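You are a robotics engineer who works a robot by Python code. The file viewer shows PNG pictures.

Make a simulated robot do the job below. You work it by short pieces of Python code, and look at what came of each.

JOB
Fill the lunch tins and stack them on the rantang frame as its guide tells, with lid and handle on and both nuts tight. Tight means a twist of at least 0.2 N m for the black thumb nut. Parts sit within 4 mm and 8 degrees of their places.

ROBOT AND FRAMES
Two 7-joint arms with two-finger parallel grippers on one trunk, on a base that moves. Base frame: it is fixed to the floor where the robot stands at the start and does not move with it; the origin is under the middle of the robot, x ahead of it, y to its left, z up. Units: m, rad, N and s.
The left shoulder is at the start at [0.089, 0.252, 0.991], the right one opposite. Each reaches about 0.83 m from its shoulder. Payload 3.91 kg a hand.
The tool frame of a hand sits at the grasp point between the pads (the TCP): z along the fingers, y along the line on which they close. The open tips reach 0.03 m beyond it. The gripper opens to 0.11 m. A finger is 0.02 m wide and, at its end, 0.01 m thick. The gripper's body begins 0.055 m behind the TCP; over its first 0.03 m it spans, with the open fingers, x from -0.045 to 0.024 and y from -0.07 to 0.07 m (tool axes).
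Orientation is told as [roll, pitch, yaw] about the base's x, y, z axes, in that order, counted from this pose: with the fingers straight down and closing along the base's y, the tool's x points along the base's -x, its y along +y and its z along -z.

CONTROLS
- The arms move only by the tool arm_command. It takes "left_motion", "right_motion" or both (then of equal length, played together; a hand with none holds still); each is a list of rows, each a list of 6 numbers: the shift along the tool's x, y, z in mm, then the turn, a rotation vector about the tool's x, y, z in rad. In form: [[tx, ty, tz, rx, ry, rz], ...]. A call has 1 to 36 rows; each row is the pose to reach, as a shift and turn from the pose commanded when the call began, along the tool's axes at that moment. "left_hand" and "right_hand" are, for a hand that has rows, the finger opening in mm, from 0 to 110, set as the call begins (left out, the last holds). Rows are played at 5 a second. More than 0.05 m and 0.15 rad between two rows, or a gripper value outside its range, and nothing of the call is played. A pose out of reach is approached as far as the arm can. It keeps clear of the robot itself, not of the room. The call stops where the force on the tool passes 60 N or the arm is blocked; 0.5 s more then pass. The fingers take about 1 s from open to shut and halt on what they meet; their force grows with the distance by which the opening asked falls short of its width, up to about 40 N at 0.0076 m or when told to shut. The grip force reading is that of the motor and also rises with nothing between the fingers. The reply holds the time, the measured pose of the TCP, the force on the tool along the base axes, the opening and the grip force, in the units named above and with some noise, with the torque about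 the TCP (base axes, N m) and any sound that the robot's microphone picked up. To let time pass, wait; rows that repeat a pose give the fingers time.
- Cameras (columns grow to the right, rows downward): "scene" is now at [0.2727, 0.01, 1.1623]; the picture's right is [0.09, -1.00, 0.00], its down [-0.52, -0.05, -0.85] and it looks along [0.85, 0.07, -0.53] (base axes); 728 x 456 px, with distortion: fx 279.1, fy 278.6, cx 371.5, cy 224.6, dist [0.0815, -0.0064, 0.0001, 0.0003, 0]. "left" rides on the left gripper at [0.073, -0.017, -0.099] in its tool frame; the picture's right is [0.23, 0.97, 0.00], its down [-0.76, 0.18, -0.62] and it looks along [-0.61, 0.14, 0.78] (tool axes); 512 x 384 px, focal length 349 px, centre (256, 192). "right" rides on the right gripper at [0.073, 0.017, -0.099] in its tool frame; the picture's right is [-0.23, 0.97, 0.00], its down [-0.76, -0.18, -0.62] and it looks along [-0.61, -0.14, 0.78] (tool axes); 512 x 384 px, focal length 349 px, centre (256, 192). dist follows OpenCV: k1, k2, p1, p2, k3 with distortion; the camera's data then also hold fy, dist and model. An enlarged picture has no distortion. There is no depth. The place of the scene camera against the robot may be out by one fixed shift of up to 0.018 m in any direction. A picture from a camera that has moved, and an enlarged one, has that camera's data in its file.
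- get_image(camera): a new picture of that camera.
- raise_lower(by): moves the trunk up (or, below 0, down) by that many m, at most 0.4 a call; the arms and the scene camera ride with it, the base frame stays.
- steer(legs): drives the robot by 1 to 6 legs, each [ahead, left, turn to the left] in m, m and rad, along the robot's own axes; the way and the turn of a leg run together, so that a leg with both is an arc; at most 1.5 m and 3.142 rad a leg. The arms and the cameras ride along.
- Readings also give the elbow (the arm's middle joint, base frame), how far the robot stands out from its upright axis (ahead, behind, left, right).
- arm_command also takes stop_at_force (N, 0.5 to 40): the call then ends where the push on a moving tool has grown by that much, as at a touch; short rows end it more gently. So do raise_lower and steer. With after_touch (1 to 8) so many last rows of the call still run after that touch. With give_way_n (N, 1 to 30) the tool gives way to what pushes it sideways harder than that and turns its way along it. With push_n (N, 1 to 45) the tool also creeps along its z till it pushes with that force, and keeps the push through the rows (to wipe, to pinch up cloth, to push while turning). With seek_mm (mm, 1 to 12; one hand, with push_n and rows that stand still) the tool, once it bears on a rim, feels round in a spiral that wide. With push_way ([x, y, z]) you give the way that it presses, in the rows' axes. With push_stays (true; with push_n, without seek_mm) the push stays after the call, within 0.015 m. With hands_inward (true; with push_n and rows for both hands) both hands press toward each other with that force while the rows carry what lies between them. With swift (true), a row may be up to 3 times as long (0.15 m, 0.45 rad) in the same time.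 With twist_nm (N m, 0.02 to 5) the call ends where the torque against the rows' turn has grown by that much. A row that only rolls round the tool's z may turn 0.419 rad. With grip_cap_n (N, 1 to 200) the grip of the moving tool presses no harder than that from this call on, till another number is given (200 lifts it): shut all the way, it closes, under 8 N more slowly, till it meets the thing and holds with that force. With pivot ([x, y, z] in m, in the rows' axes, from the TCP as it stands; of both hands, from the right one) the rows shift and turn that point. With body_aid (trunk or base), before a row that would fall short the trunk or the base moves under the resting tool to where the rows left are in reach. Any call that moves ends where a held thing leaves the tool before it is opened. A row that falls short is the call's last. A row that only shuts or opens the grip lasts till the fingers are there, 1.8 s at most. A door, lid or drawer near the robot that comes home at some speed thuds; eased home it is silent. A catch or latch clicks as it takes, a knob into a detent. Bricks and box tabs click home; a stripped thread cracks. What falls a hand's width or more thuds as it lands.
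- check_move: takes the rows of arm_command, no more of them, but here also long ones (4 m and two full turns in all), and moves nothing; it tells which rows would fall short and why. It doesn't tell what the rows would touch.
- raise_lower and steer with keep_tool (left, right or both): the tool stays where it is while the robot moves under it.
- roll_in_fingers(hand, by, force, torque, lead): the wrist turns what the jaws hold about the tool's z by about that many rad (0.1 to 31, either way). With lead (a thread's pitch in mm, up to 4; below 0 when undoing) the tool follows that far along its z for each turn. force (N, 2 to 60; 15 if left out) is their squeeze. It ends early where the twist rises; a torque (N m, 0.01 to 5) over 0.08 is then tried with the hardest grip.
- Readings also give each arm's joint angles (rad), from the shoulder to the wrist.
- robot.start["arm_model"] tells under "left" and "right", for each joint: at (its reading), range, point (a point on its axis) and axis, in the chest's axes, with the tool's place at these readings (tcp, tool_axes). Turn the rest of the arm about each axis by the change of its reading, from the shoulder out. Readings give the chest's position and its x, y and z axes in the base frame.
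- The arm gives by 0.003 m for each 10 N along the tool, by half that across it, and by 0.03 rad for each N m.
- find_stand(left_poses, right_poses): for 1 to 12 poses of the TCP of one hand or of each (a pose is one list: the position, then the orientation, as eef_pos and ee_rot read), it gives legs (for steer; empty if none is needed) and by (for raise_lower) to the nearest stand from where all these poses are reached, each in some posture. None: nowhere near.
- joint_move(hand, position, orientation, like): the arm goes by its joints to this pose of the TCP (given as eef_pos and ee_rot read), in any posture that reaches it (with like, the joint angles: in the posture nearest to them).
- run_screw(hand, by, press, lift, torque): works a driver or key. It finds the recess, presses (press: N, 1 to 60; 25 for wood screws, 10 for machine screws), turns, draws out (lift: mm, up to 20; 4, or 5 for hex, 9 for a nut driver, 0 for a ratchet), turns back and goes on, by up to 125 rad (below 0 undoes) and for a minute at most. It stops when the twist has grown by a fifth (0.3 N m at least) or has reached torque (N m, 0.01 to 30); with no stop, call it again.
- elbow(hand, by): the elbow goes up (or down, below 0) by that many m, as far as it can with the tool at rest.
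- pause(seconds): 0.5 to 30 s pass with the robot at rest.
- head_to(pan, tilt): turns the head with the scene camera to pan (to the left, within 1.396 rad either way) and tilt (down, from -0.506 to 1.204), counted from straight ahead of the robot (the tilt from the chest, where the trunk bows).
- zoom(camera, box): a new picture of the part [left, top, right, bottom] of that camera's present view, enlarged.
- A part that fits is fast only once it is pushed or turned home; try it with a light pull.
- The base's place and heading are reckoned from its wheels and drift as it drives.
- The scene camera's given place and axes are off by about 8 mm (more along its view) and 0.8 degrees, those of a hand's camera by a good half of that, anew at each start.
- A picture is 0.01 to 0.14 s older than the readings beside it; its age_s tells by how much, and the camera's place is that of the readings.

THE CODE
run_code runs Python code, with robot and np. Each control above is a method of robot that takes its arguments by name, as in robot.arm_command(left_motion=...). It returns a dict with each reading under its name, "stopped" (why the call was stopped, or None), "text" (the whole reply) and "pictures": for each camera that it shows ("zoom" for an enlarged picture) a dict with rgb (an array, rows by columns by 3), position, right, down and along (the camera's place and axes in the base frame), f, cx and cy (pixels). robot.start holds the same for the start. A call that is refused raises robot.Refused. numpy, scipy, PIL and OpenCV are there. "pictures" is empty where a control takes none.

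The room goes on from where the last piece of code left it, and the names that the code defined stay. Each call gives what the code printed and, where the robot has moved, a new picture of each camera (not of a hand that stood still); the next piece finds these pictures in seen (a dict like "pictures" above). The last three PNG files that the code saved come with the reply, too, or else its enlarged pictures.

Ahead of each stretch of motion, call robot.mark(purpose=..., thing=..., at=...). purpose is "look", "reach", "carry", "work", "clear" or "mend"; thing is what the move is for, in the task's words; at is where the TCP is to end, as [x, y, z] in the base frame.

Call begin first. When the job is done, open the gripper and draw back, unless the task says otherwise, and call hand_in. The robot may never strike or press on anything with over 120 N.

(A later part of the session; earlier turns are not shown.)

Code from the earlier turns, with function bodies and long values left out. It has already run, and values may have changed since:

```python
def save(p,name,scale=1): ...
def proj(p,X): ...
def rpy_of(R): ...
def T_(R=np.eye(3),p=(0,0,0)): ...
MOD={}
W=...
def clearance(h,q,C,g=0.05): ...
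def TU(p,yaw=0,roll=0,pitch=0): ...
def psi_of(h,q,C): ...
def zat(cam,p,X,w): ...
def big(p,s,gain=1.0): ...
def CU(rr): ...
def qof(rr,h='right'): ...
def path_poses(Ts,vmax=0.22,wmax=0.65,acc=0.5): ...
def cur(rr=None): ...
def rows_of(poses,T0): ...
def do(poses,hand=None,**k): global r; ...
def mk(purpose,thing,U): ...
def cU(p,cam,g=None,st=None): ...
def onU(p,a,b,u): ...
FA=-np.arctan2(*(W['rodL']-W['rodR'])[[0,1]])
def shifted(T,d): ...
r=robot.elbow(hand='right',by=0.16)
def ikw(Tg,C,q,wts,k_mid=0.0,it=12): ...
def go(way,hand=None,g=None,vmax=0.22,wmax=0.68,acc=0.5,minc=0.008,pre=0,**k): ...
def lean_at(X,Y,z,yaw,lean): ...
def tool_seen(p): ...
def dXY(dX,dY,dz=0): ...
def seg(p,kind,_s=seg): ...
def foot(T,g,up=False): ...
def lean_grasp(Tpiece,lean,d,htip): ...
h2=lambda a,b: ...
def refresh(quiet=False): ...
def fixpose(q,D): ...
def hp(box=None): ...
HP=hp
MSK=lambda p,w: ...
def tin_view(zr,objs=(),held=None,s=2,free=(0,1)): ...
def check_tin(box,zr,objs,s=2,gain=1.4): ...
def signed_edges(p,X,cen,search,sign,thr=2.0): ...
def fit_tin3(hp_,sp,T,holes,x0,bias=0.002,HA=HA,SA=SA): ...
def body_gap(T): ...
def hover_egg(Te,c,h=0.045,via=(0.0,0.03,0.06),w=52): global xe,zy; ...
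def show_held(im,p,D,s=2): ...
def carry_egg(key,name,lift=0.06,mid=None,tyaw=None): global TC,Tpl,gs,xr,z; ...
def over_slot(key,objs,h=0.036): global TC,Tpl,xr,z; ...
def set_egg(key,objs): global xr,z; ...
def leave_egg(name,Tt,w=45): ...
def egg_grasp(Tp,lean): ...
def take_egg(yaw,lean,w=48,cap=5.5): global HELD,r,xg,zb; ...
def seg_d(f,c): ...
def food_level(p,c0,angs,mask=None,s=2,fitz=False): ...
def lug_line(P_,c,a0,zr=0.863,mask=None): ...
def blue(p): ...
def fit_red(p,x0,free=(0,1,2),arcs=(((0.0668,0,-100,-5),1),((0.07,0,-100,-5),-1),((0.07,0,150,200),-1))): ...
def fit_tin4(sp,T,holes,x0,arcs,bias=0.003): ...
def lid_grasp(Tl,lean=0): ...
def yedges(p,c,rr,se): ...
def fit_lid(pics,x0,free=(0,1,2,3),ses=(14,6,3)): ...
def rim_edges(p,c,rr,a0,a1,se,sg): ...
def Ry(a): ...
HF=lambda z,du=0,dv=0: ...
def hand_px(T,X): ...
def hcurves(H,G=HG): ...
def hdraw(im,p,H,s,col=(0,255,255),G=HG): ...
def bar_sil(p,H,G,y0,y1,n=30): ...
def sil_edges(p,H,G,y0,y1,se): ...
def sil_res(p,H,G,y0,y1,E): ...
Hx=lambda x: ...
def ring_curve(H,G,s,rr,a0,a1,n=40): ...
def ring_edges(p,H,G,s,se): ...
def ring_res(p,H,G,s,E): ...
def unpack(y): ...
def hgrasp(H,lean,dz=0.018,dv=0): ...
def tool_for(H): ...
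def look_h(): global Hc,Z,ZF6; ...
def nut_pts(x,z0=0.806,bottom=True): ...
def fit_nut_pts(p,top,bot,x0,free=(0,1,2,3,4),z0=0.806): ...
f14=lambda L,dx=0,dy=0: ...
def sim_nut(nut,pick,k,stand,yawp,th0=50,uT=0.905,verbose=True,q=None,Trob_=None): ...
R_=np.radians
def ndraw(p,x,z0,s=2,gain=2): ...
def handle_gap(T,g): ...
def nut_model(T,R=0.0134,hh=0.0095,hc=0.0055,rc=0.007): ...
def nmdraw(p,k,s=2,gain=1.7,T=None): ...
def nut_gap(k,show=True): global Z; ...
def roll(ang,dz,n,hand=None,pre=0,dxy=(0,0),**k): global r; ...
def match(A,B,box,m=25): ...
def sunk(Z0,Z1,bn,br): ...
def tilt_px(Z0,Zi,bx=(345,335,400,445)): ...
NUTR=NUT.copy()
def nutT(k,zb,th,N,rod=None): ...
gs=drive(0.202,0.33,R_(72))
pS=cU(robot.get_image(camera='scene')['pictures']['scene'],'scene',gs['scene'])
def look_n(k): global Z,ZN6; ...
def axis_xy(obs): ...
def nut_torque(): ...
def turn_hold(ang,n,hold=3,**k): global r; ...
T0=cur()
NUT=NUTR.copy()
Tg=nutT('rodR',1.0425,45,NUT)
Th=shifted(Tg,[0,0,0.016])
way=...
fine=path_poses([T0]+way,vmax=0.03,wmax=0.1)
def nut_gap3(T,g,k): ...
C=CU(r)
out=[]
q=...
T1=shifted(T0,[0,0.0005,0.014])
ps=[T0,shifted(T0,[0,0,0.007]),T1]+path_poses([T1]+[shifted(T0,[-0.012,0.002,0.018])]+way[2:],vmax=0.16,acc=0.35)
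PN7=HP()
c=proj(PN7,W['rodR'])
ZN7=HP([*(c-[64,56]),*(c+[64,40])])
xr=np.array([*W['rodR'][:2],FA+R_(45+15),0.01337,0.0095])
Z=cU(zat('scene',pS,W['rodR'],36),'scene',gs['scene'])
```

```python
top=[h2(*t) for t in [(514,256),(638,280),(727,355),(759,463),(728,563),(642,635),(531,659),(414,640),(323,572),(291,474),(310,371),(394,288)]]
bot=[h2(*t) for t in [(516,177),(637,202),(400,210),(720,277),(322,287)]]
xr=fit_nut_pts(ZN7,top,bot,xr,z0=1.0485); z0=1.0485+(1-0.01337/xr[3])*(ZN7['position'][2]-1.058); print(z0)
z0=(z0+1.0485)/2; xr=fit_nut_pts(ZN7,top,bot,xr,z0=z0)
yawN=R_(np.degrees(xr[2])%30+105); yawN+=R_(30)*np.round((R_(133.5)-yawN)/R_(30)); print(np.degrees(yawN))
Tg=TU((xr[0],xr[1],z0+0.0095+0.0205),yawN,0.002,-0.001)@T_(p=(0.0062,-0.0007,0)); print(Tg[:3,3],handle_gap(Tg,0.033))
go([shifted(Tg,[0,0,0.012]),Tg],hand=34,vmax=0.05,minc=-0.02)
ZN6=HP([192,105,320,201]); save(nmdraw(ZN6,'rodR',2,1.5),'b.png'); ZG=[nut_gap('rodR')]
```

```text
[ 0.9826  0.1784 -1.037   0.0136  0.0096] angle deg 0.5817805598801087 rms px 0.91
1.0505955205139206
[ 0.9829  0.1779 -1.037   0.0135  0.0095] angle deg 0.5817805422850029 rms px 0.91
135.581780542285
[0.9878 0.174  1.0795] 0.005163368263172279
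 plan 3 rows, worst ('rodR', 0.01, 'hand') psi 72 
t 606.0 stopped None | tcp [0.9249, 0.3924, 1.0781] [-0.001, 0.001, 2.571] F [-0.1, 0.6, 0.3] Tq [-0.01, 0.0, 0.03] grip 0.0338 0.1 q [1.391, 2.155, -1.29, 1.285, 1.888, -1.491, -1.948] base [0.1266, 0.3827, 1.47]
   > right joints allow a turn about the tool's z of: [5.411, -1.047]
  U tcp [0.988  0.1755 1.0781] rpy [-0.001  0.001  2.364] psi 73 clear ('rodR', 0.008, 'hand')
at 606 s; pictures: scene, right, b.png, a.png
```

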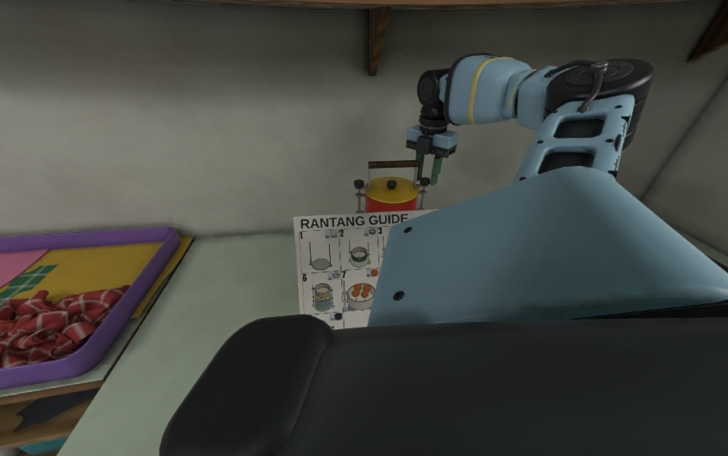

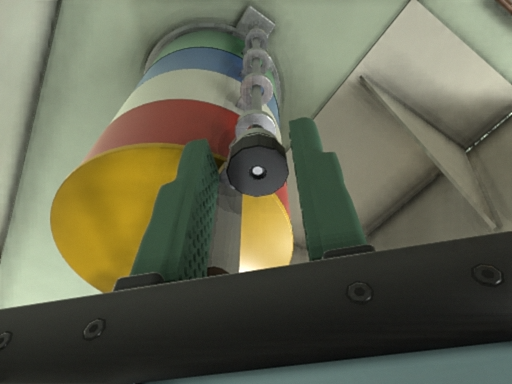

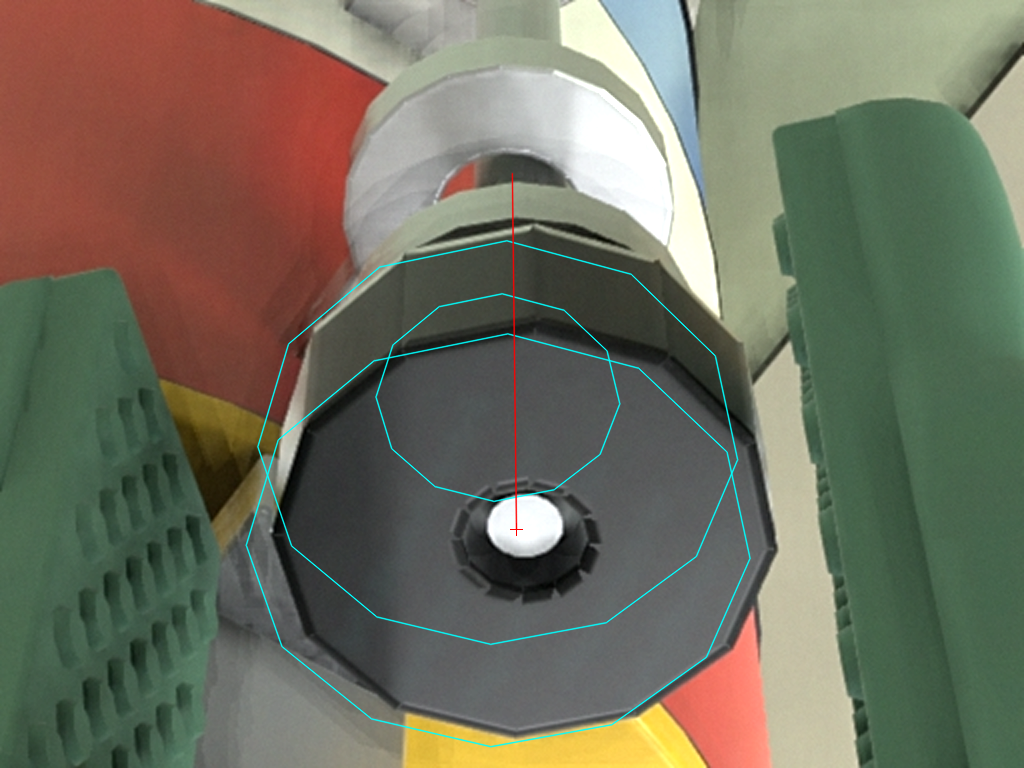

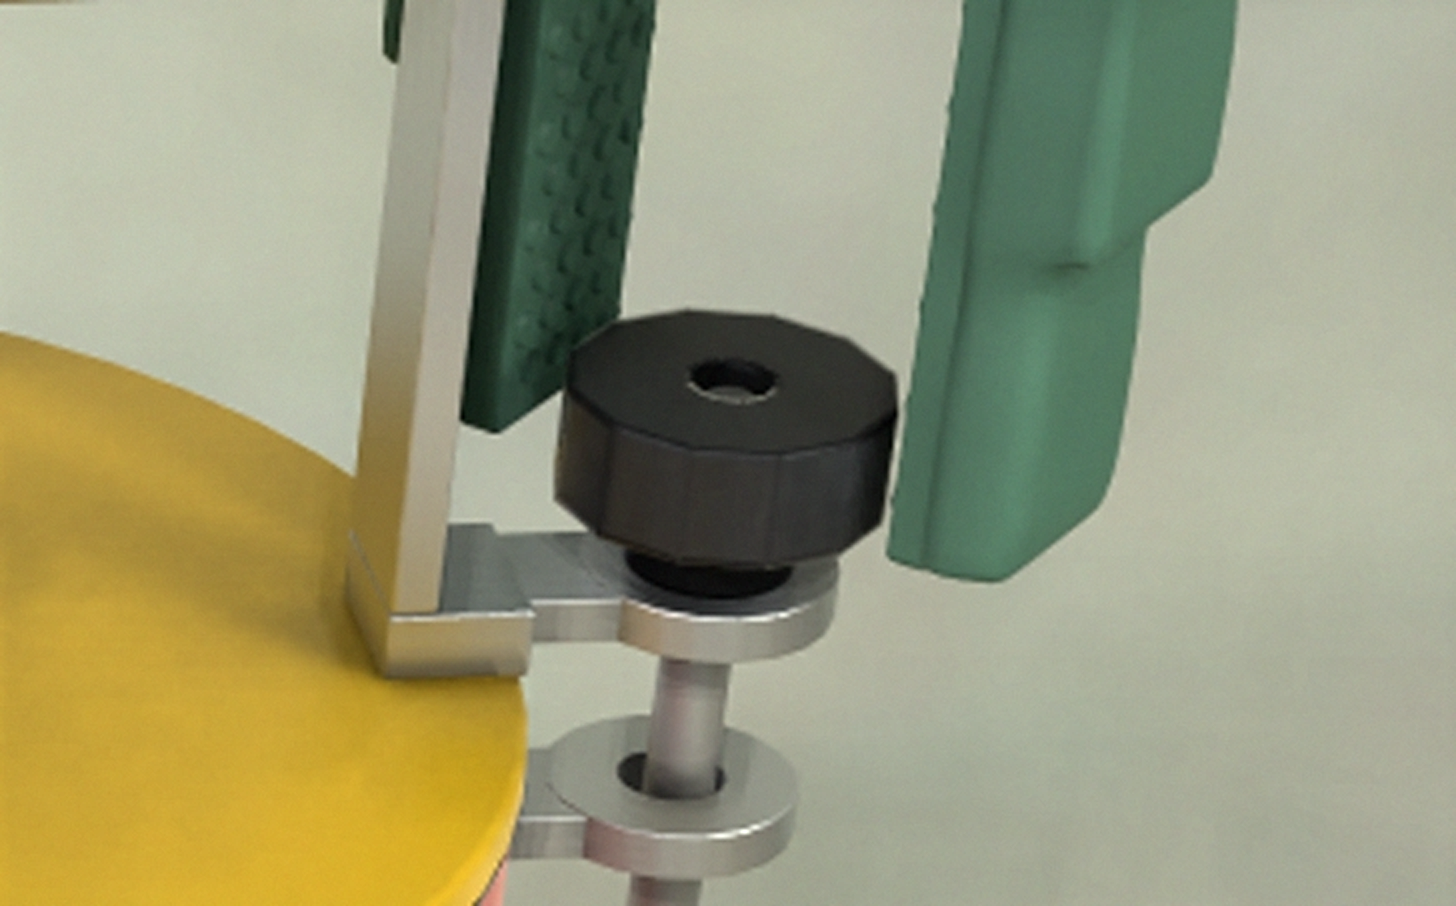

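```python
mk('work','black thumb nut',shifted(cur(),[0,0,-0.0007]))
NUT=np.array([-0.0062,0.0,0.036])
th=roll(np.pi/2,0.00025,10,hand=19.5,pre=1,dxy=(0.0007,0.0008),twist_nm=0.33)
print('twist on the nut',round(nut_torque(),3))
Zw=cU(zat('scene',pS,(0.985,0.265,1.06),90),'scene',gs['scene']); save(big(Zw,2,1.5),'c.png')
```

```text
t 610.1 th -42.1 nut [0.9835 0.179  1.0431] F [-2.8, 1.0, 0.0] Tq [-0.07, -0.03, 0.22] grip 0.0251 24.2 psi 63 shelf 0.038  
twist on the nut 0.202
at 610 s; pictures: scene, right, c.png
```

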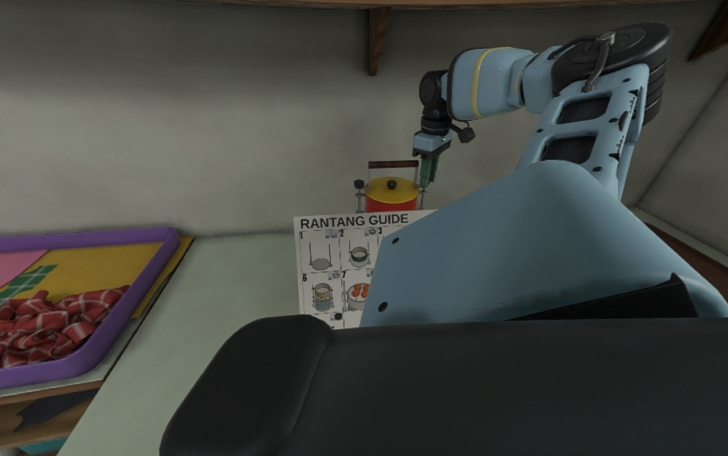

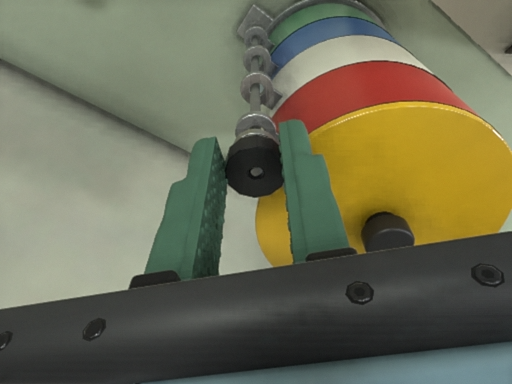

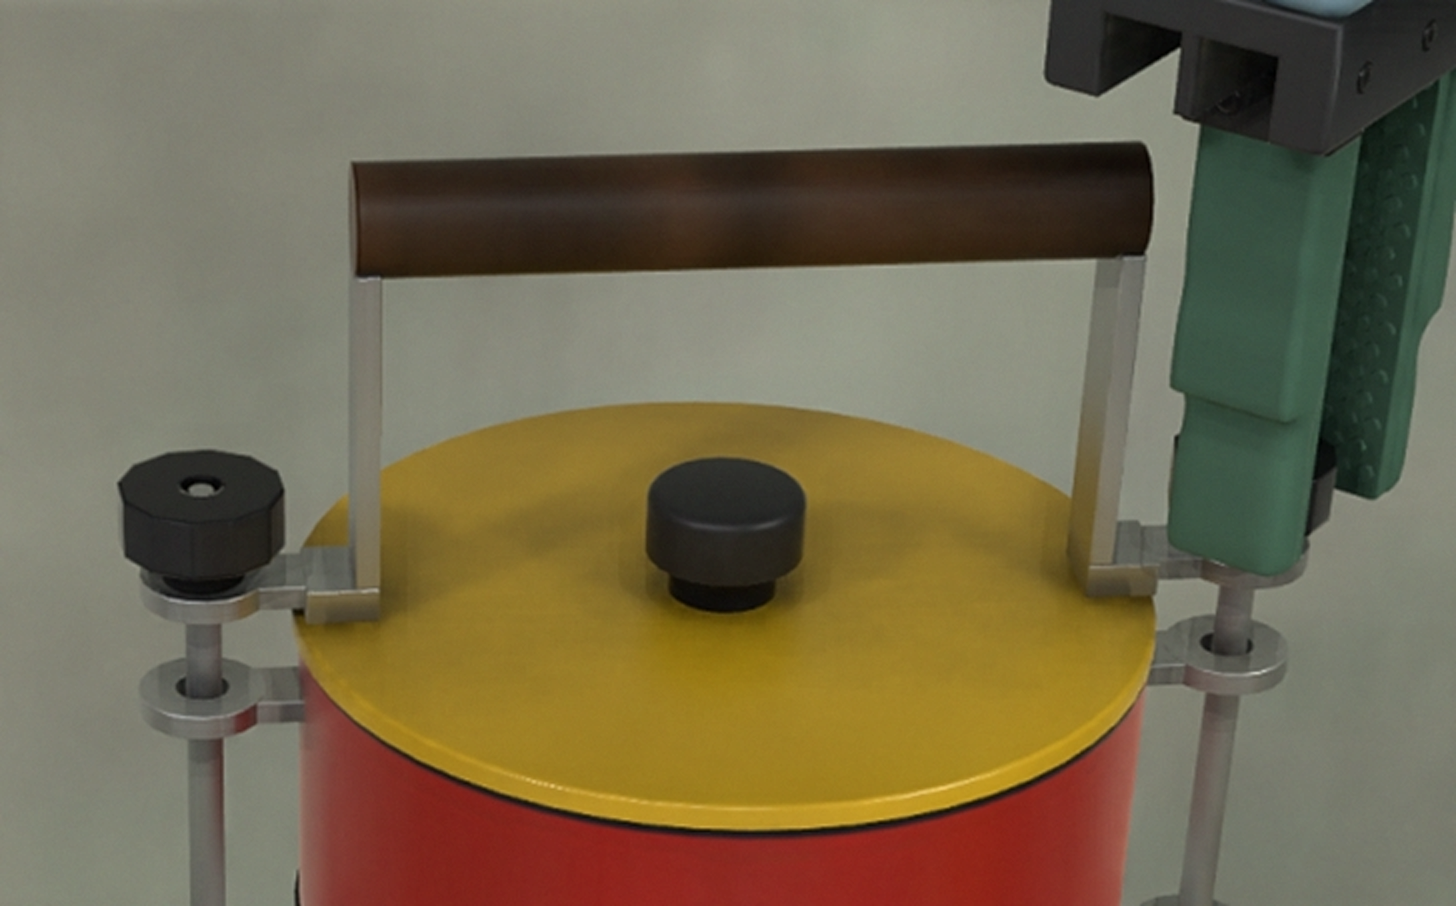

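```python
roll(-np.pi/2,0,5,hand=32,pre=1)
ZN6=HP([192,105,320,201]); save(nmdraw(ZN6,'rodR',2,1.5),'b.png')
th=roll(np.pi/2,0.0002,14,hand=19.0,pre=1,twist_nm=0.36)
print('twist on the nut',round(nut_torque(),3)); print(r['text'][-200:])
ZN8=HP([192,105,320,201]); save(nmdraw(ZN8,'rodR',2,1.5),'a.png')
Zw=cU(zat('scene',pS,(0.985,0.265,1.06),90),'scene',gs['scene']); save(big(Zw,2,1.5),'c.png')
```

```text
t 612.0 th 47.3 nut [0.9835 0.1776 1.0444] F [0.1, -0.4, -0.1] Tq [-0.01, 0.02, 0.0] grip 0.0326 0.0 psi 74 shelf 0.049  
t 618.0 th -42.1 nut [0.9817 0.1778 1.044 ] F [-2.3, -0.5, 0.0] Tq [-0.03, -0.01, 0.33] grip 0.0248 31.2 psi 63 shelf 0.038  
twist on the nut 0.32
nds out: [0.532, 0.28, 0.509, 0.846]
chest position: [0.1276, 0.406, 1.2044]
chest axes: [[0.097, 0.9352, -0.3404], [-0.9947, 0.1031, -0.0004], [0.0347, 0.3387, 0.9403]]
head pan, tilt: [-1.389, 0.62]
at 618 s; pictures: scene, b.png, a.png, c.png
```

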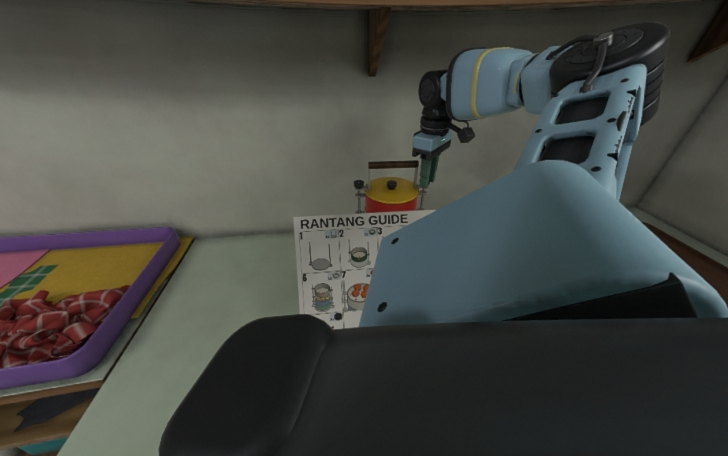

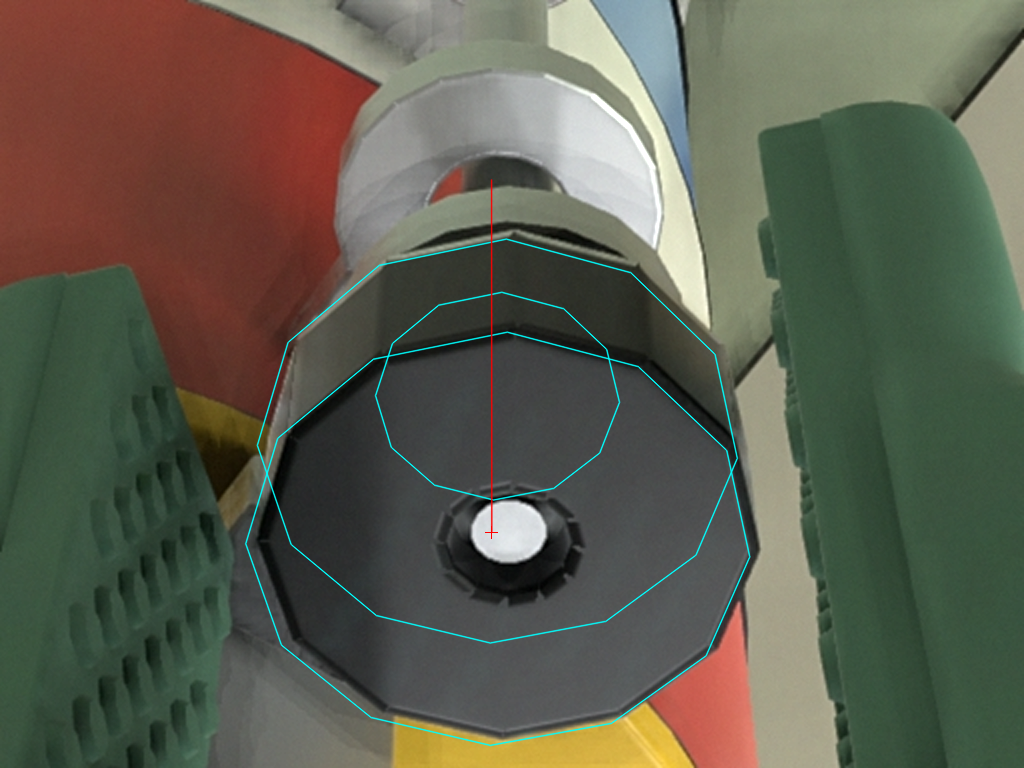

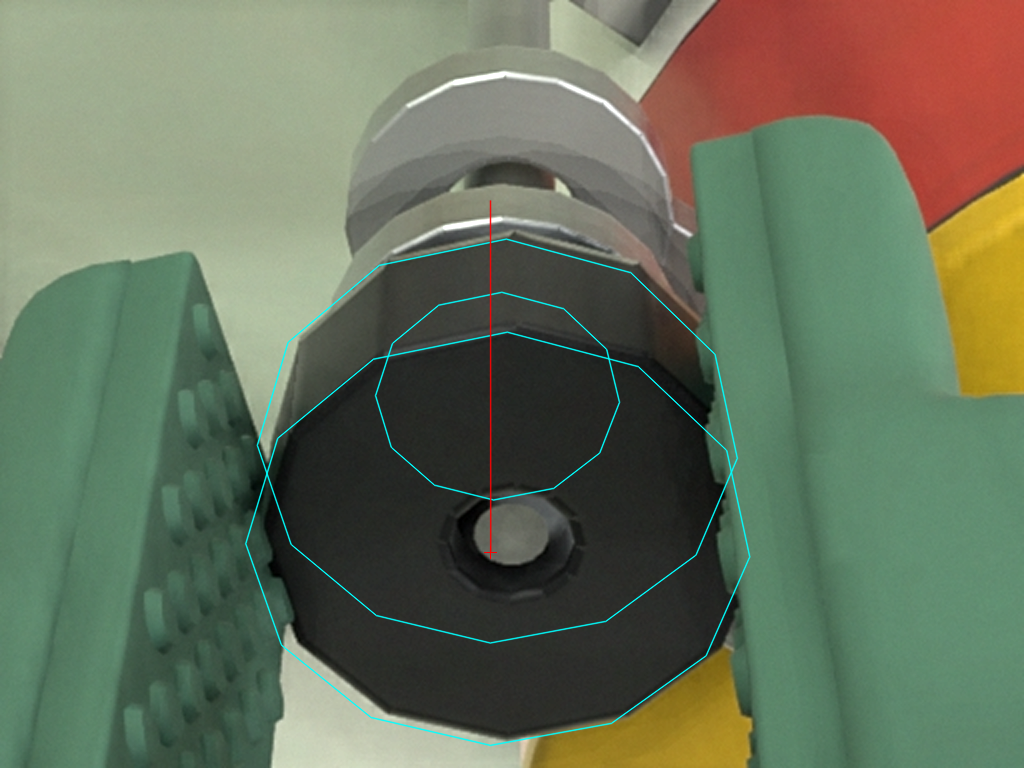

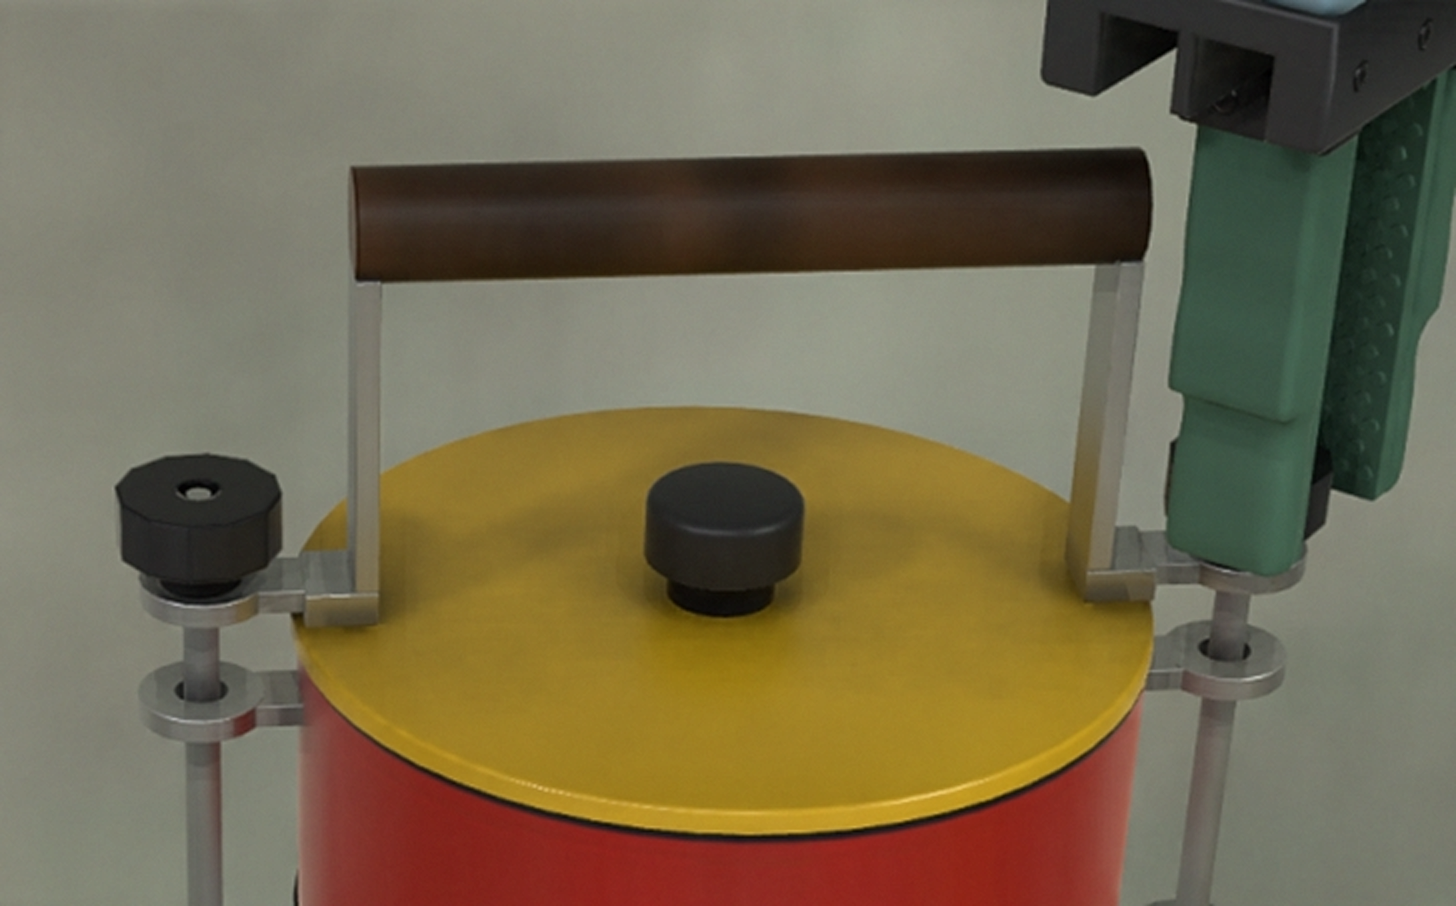

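```python
T0=cur(); T1=shifted(T0,[-0.001,-0.001,0.014]); yw=rpy_of(T0[:3,:3])[2]
Tend=TU((0.84,0.0,1.12),yw+0.1)
ps=[T0,shifted(T0,[0,0,0.007]),T1]+path_poses([T1,shifted(T0,[-0.014,-0.016,0.019]),TU((0.93,0.10,1.102),yw+0.04),Tend],vmax=0.18,acc=0.35)
print([round(handle_gap(P,0.045)*1000,1) for P in ps],[round(nut_gap3(P,0.045,'rodR')*1000,1) for P in ps])
q=qof(r); C=CU(r); out=[]
for P in ps:
    q,ok=ikw(P,C,q,[1]*7,0.4); cl={a:b for a,b in clearance('right',q,C,0.045).items() if not a.startswith('rod')}; kk=min(cl,key=lambda a:cl[a][0]); out.append((cl[kk][0],kk,ok))
t=robot.check_move(right_motion=rows_of(ps,T0))['text']; print(out,t[:80])
if t.startswith('every') and min(out)[0]>0.015:
    mk('clear','black thumb nut',Tend)
    do(ps,hand=50)
    Zw=cU(zat('scene',pS,(0.985,0.265,1.06),90),'scene',gs['scene']); save(big(Zw,2,1.5),'a.png')
    PF=HP(); save(big(PF,2,1.2),'b.png')
```

```text
[np.float64(8.6), np.float64(8.6), np.float64(10.0), np.float64(16.4), np.float64(35.8), np.float64(67.8), np.float64(103.0), np.float64(138.5), np.float64(173.8), np.float64(205.9), np.float64(225.5), np.float64(232.0)] [np.float64(8.2), np.float64(8.2), np.float64(10.1), np.float64(11.9), np.float64(22.4), np.float64(46.4), np.float64(79.3), np.float64(114.3), np.float64(149.6), np.float64(182.3), np.float64(202.0), np.float64(208.3)]
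[(0.038, 'shelf', True), (0.033, 'shelf', True), (0.028, 'shelf', True), (0.028, 'shelf', True), (0.027, 'shelf', True), (0.033, 'shelf', True), (0.043, 'shelf', True), (0.044, 'guide', True), (0.029, 'guide', True), (0.037, 'guide', True), (0.045, 'shelf', False), (0.044, 'shelf', False)] right hand would fall short: row 11, 12 (row 11: joint 2, 6 at its end (1 is at
at 618 s; pictures: scene
```

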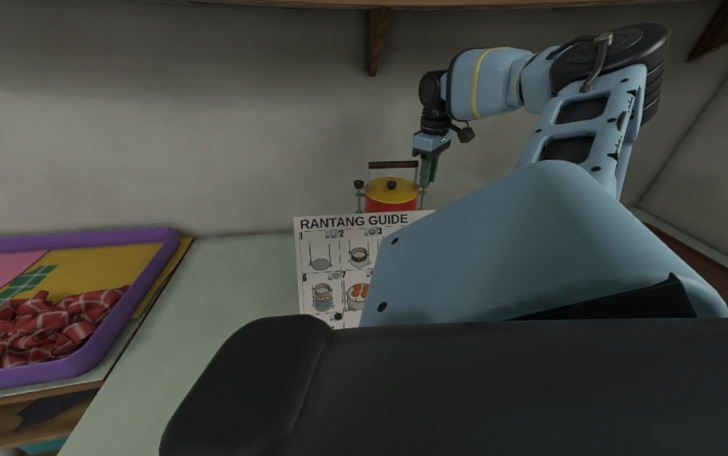

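```python
best=None
for end,dy in (((0.90,0.04,1.105),0.25),((0.895,0.06,1.108),0.2),((0.905,0.07,1.105),0.2),((0.91,0.09,1.105),0.15)):
    Tend=TU(end,yw+dy)
    ps=[T0,shifted(T0,[0,0,0.007]),T1]+path_poses([T1,shifted(T0,[-0.014,-0.017,0.019]),Tend],vmax=0.18,acc=0.35)
    q=qof(r); C=CU(r); out=[]; L=MOD['right']['lim']
    for P in ps:
        q,ok=ikw(P,C,q,[1]*7,0.4); cl={a:b for a,b in clearance('right',q,C,0.05).items() if not a.startswith('rod')}; kk=min(cl,key=lambda a:cl[a][0]); out.append((cl[kk][0],kk,ok))
    t=robot.check_move(right_motion=rows_of(ps,T0))['text']; mg=np.min(np.minimum(q-L[:,0],L[:,1]-q))
    print(end,min(out),round(mg,2),t[:40],round(min(handle_gap(P,0.05) for P in ps),4))
    if best is None and t.startswith('every') and min(out)[0]>0.02 and mg>0.08 and all(o[2] for o in out): best=(Tend,ps)
if best:
    mk('clear','black thumb nut',best[0])
    do(best[1],hand=50)
    Zw=cU(zat('scene',pS,(0.985,0.265,1.06),90),'scene',gs['scene']); save(big(Zw,2,1.5),'a.png')
    PF=HP(); save(big(PF,2,1.2),'b.png')
```

```text
(0.9, 0.04, 1.105) (0.027, 'shelf', True) 0.04 every row is in reach 0.0093
(0.895, 0.06, 1.108) (0.027, 'shelf', True) 0.03 every row is in reach 0.0093
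(0.905, 0.07, 1.105) (0.027, 'shelf', True) 0.07 every row is in reach 0.0093
(0.91, 0.09, 1.105) (0.027, 'shelf', True) 0.09 every row is in reach 0.0093
t 620.4 stopped None | tcp [0.8662, 0.2934, 1.1032] [-0.007, -0.003, 1.155] F [0.2, 0.9, -0.3] Tq [0.01, -0.01, -0.02] grip 0.0499 0.1 q [1.37, 2.487, -1.412, 1.525, 2.007, -1.405, -0.649] base [0.1266, 0.3827, 1.47]
   > right joints allow a turn about the tool's z of: [4.014, -2.443]
  U tcp [0.9103 0.0906 1.1032] rpy [-0.007 -0.003  0.948] psi 65 clear ('guide', 0.045, 'hand')
at 620 s; pictures: scene, right, a.png, b.png
```

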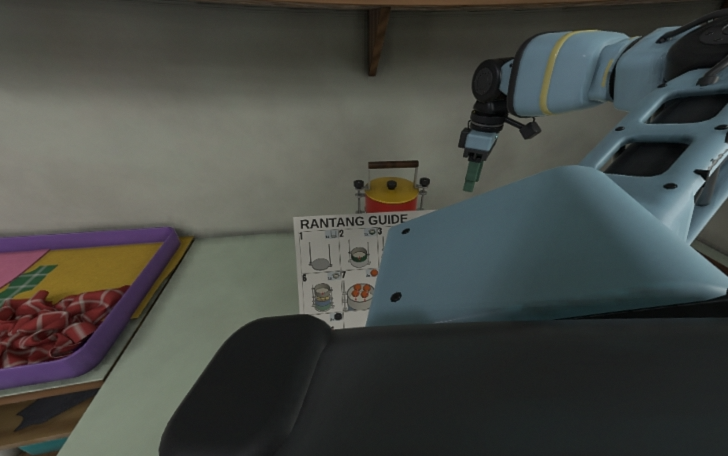

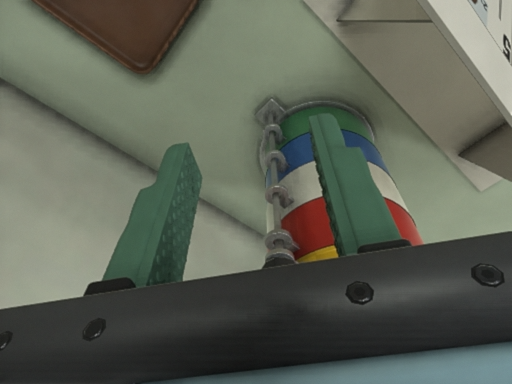

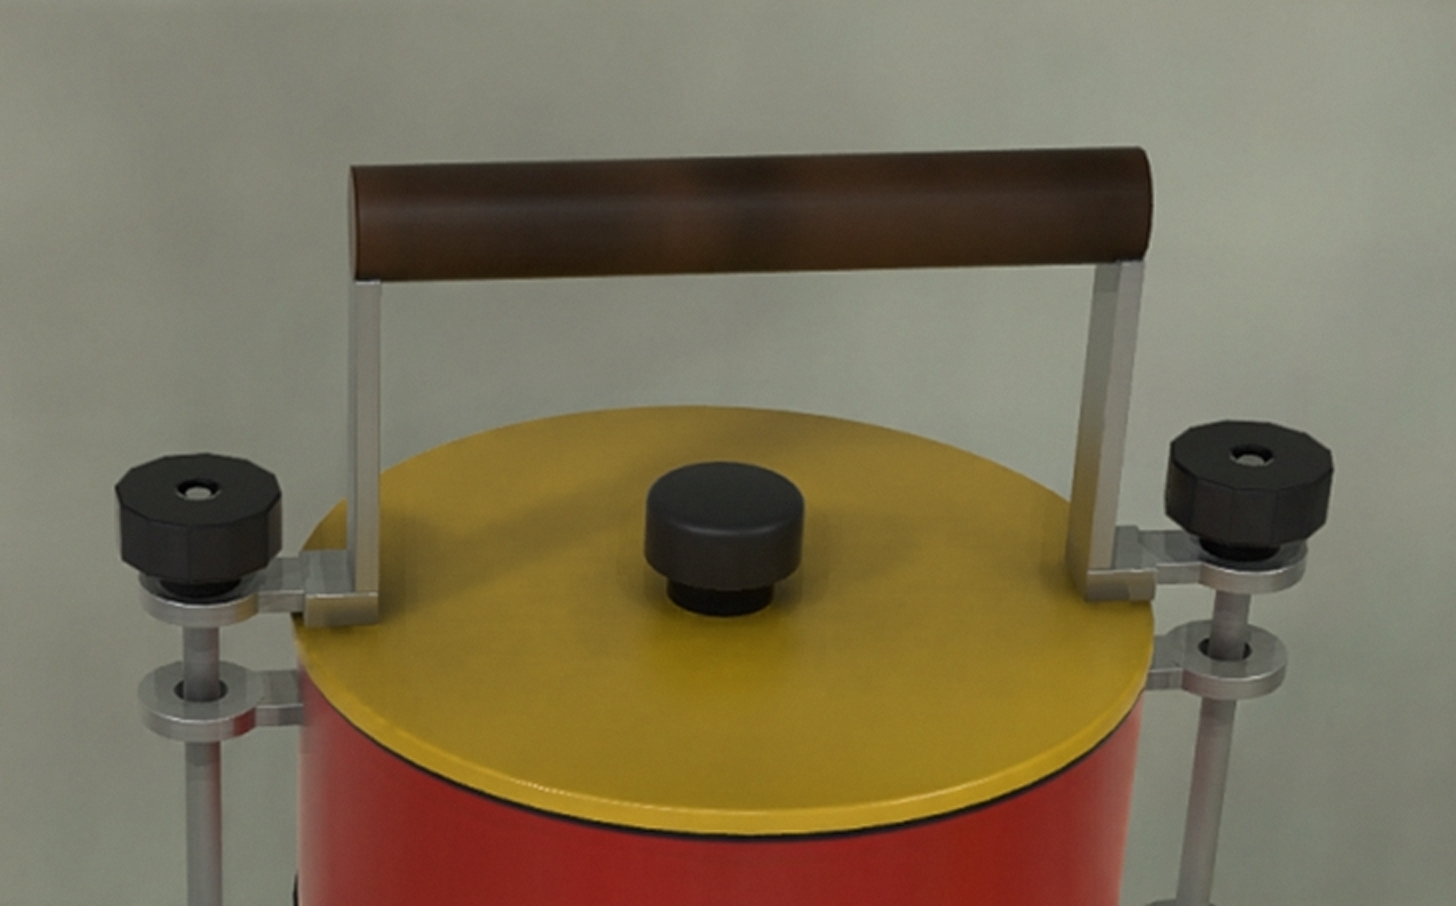

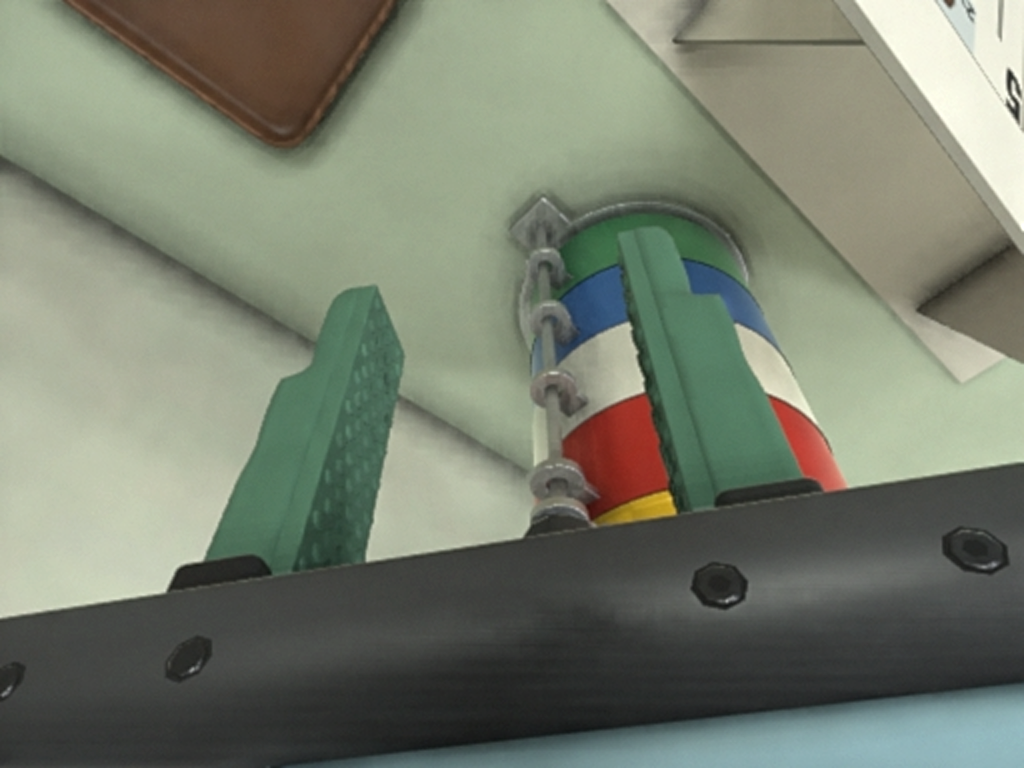

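```python
print('left rod tip',(onU(Zw,*h2(198,493),W['rodL'][0])-W['rodL'])*1000,'right rod tip',(onU(Zw,*h2(1250,458),W['rodR'][0])-W['rodR'])*1000)
mid=(W['rodL']+W['rodR'])/2
print('knob top - rods middle',(onU(Zw,*h2(724,492),mid[0])-mid)*1000)
bl=onU(Zw,*h2(355,224),0.987); br=onU(Zw,*h2(1140,205),0.984); print('bar middle - rods middle',((bl+br)/2-mid)*1000,'tilt deg',np.degrees(np.arctan2(bl[2]-br[2],bl[1]-br[1])))
ZZ=HP([240,85,430,270]); save(big(ZZ,2,1.3),'a.png')
```

```text
left rod tip [ 0.  -0.2  0. ] right rod tip [ 0.  -0.4  0.2]
knob top - rods middle [ 0.    0.4  -2.85]
bar middle - rods middle [-0.1  -1.25 45.15] tilt deg 0.18437838048535998
at 620 s; pictures: a.png
```

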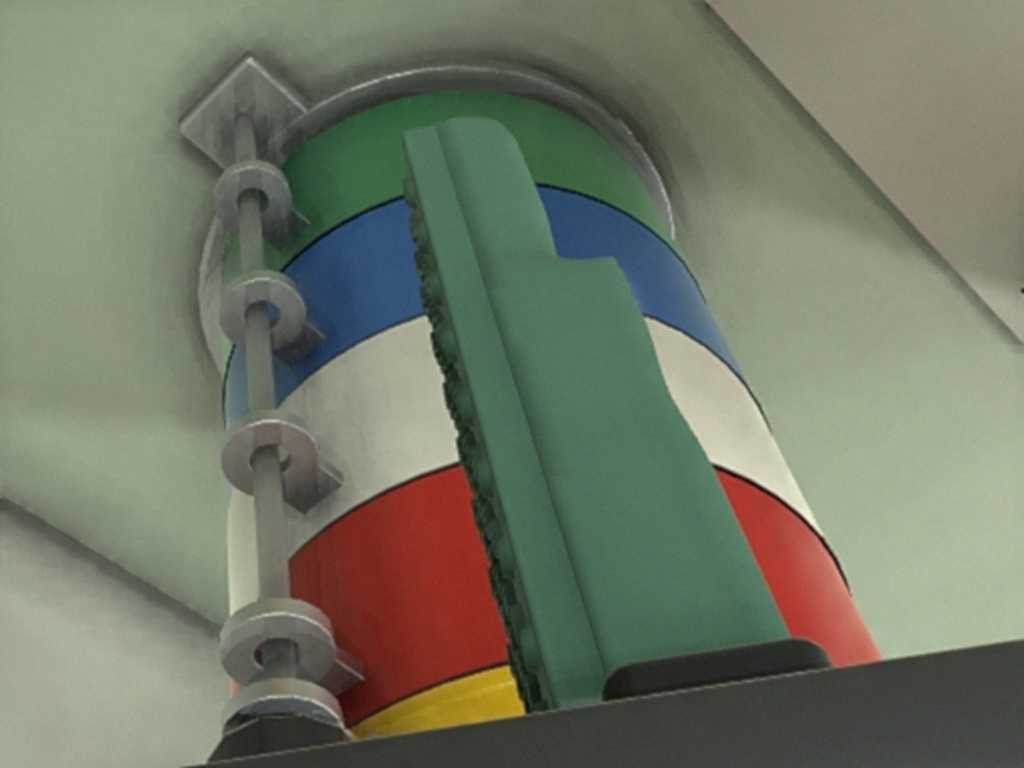

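Request:
hand_in()

```text
Handed in.
```

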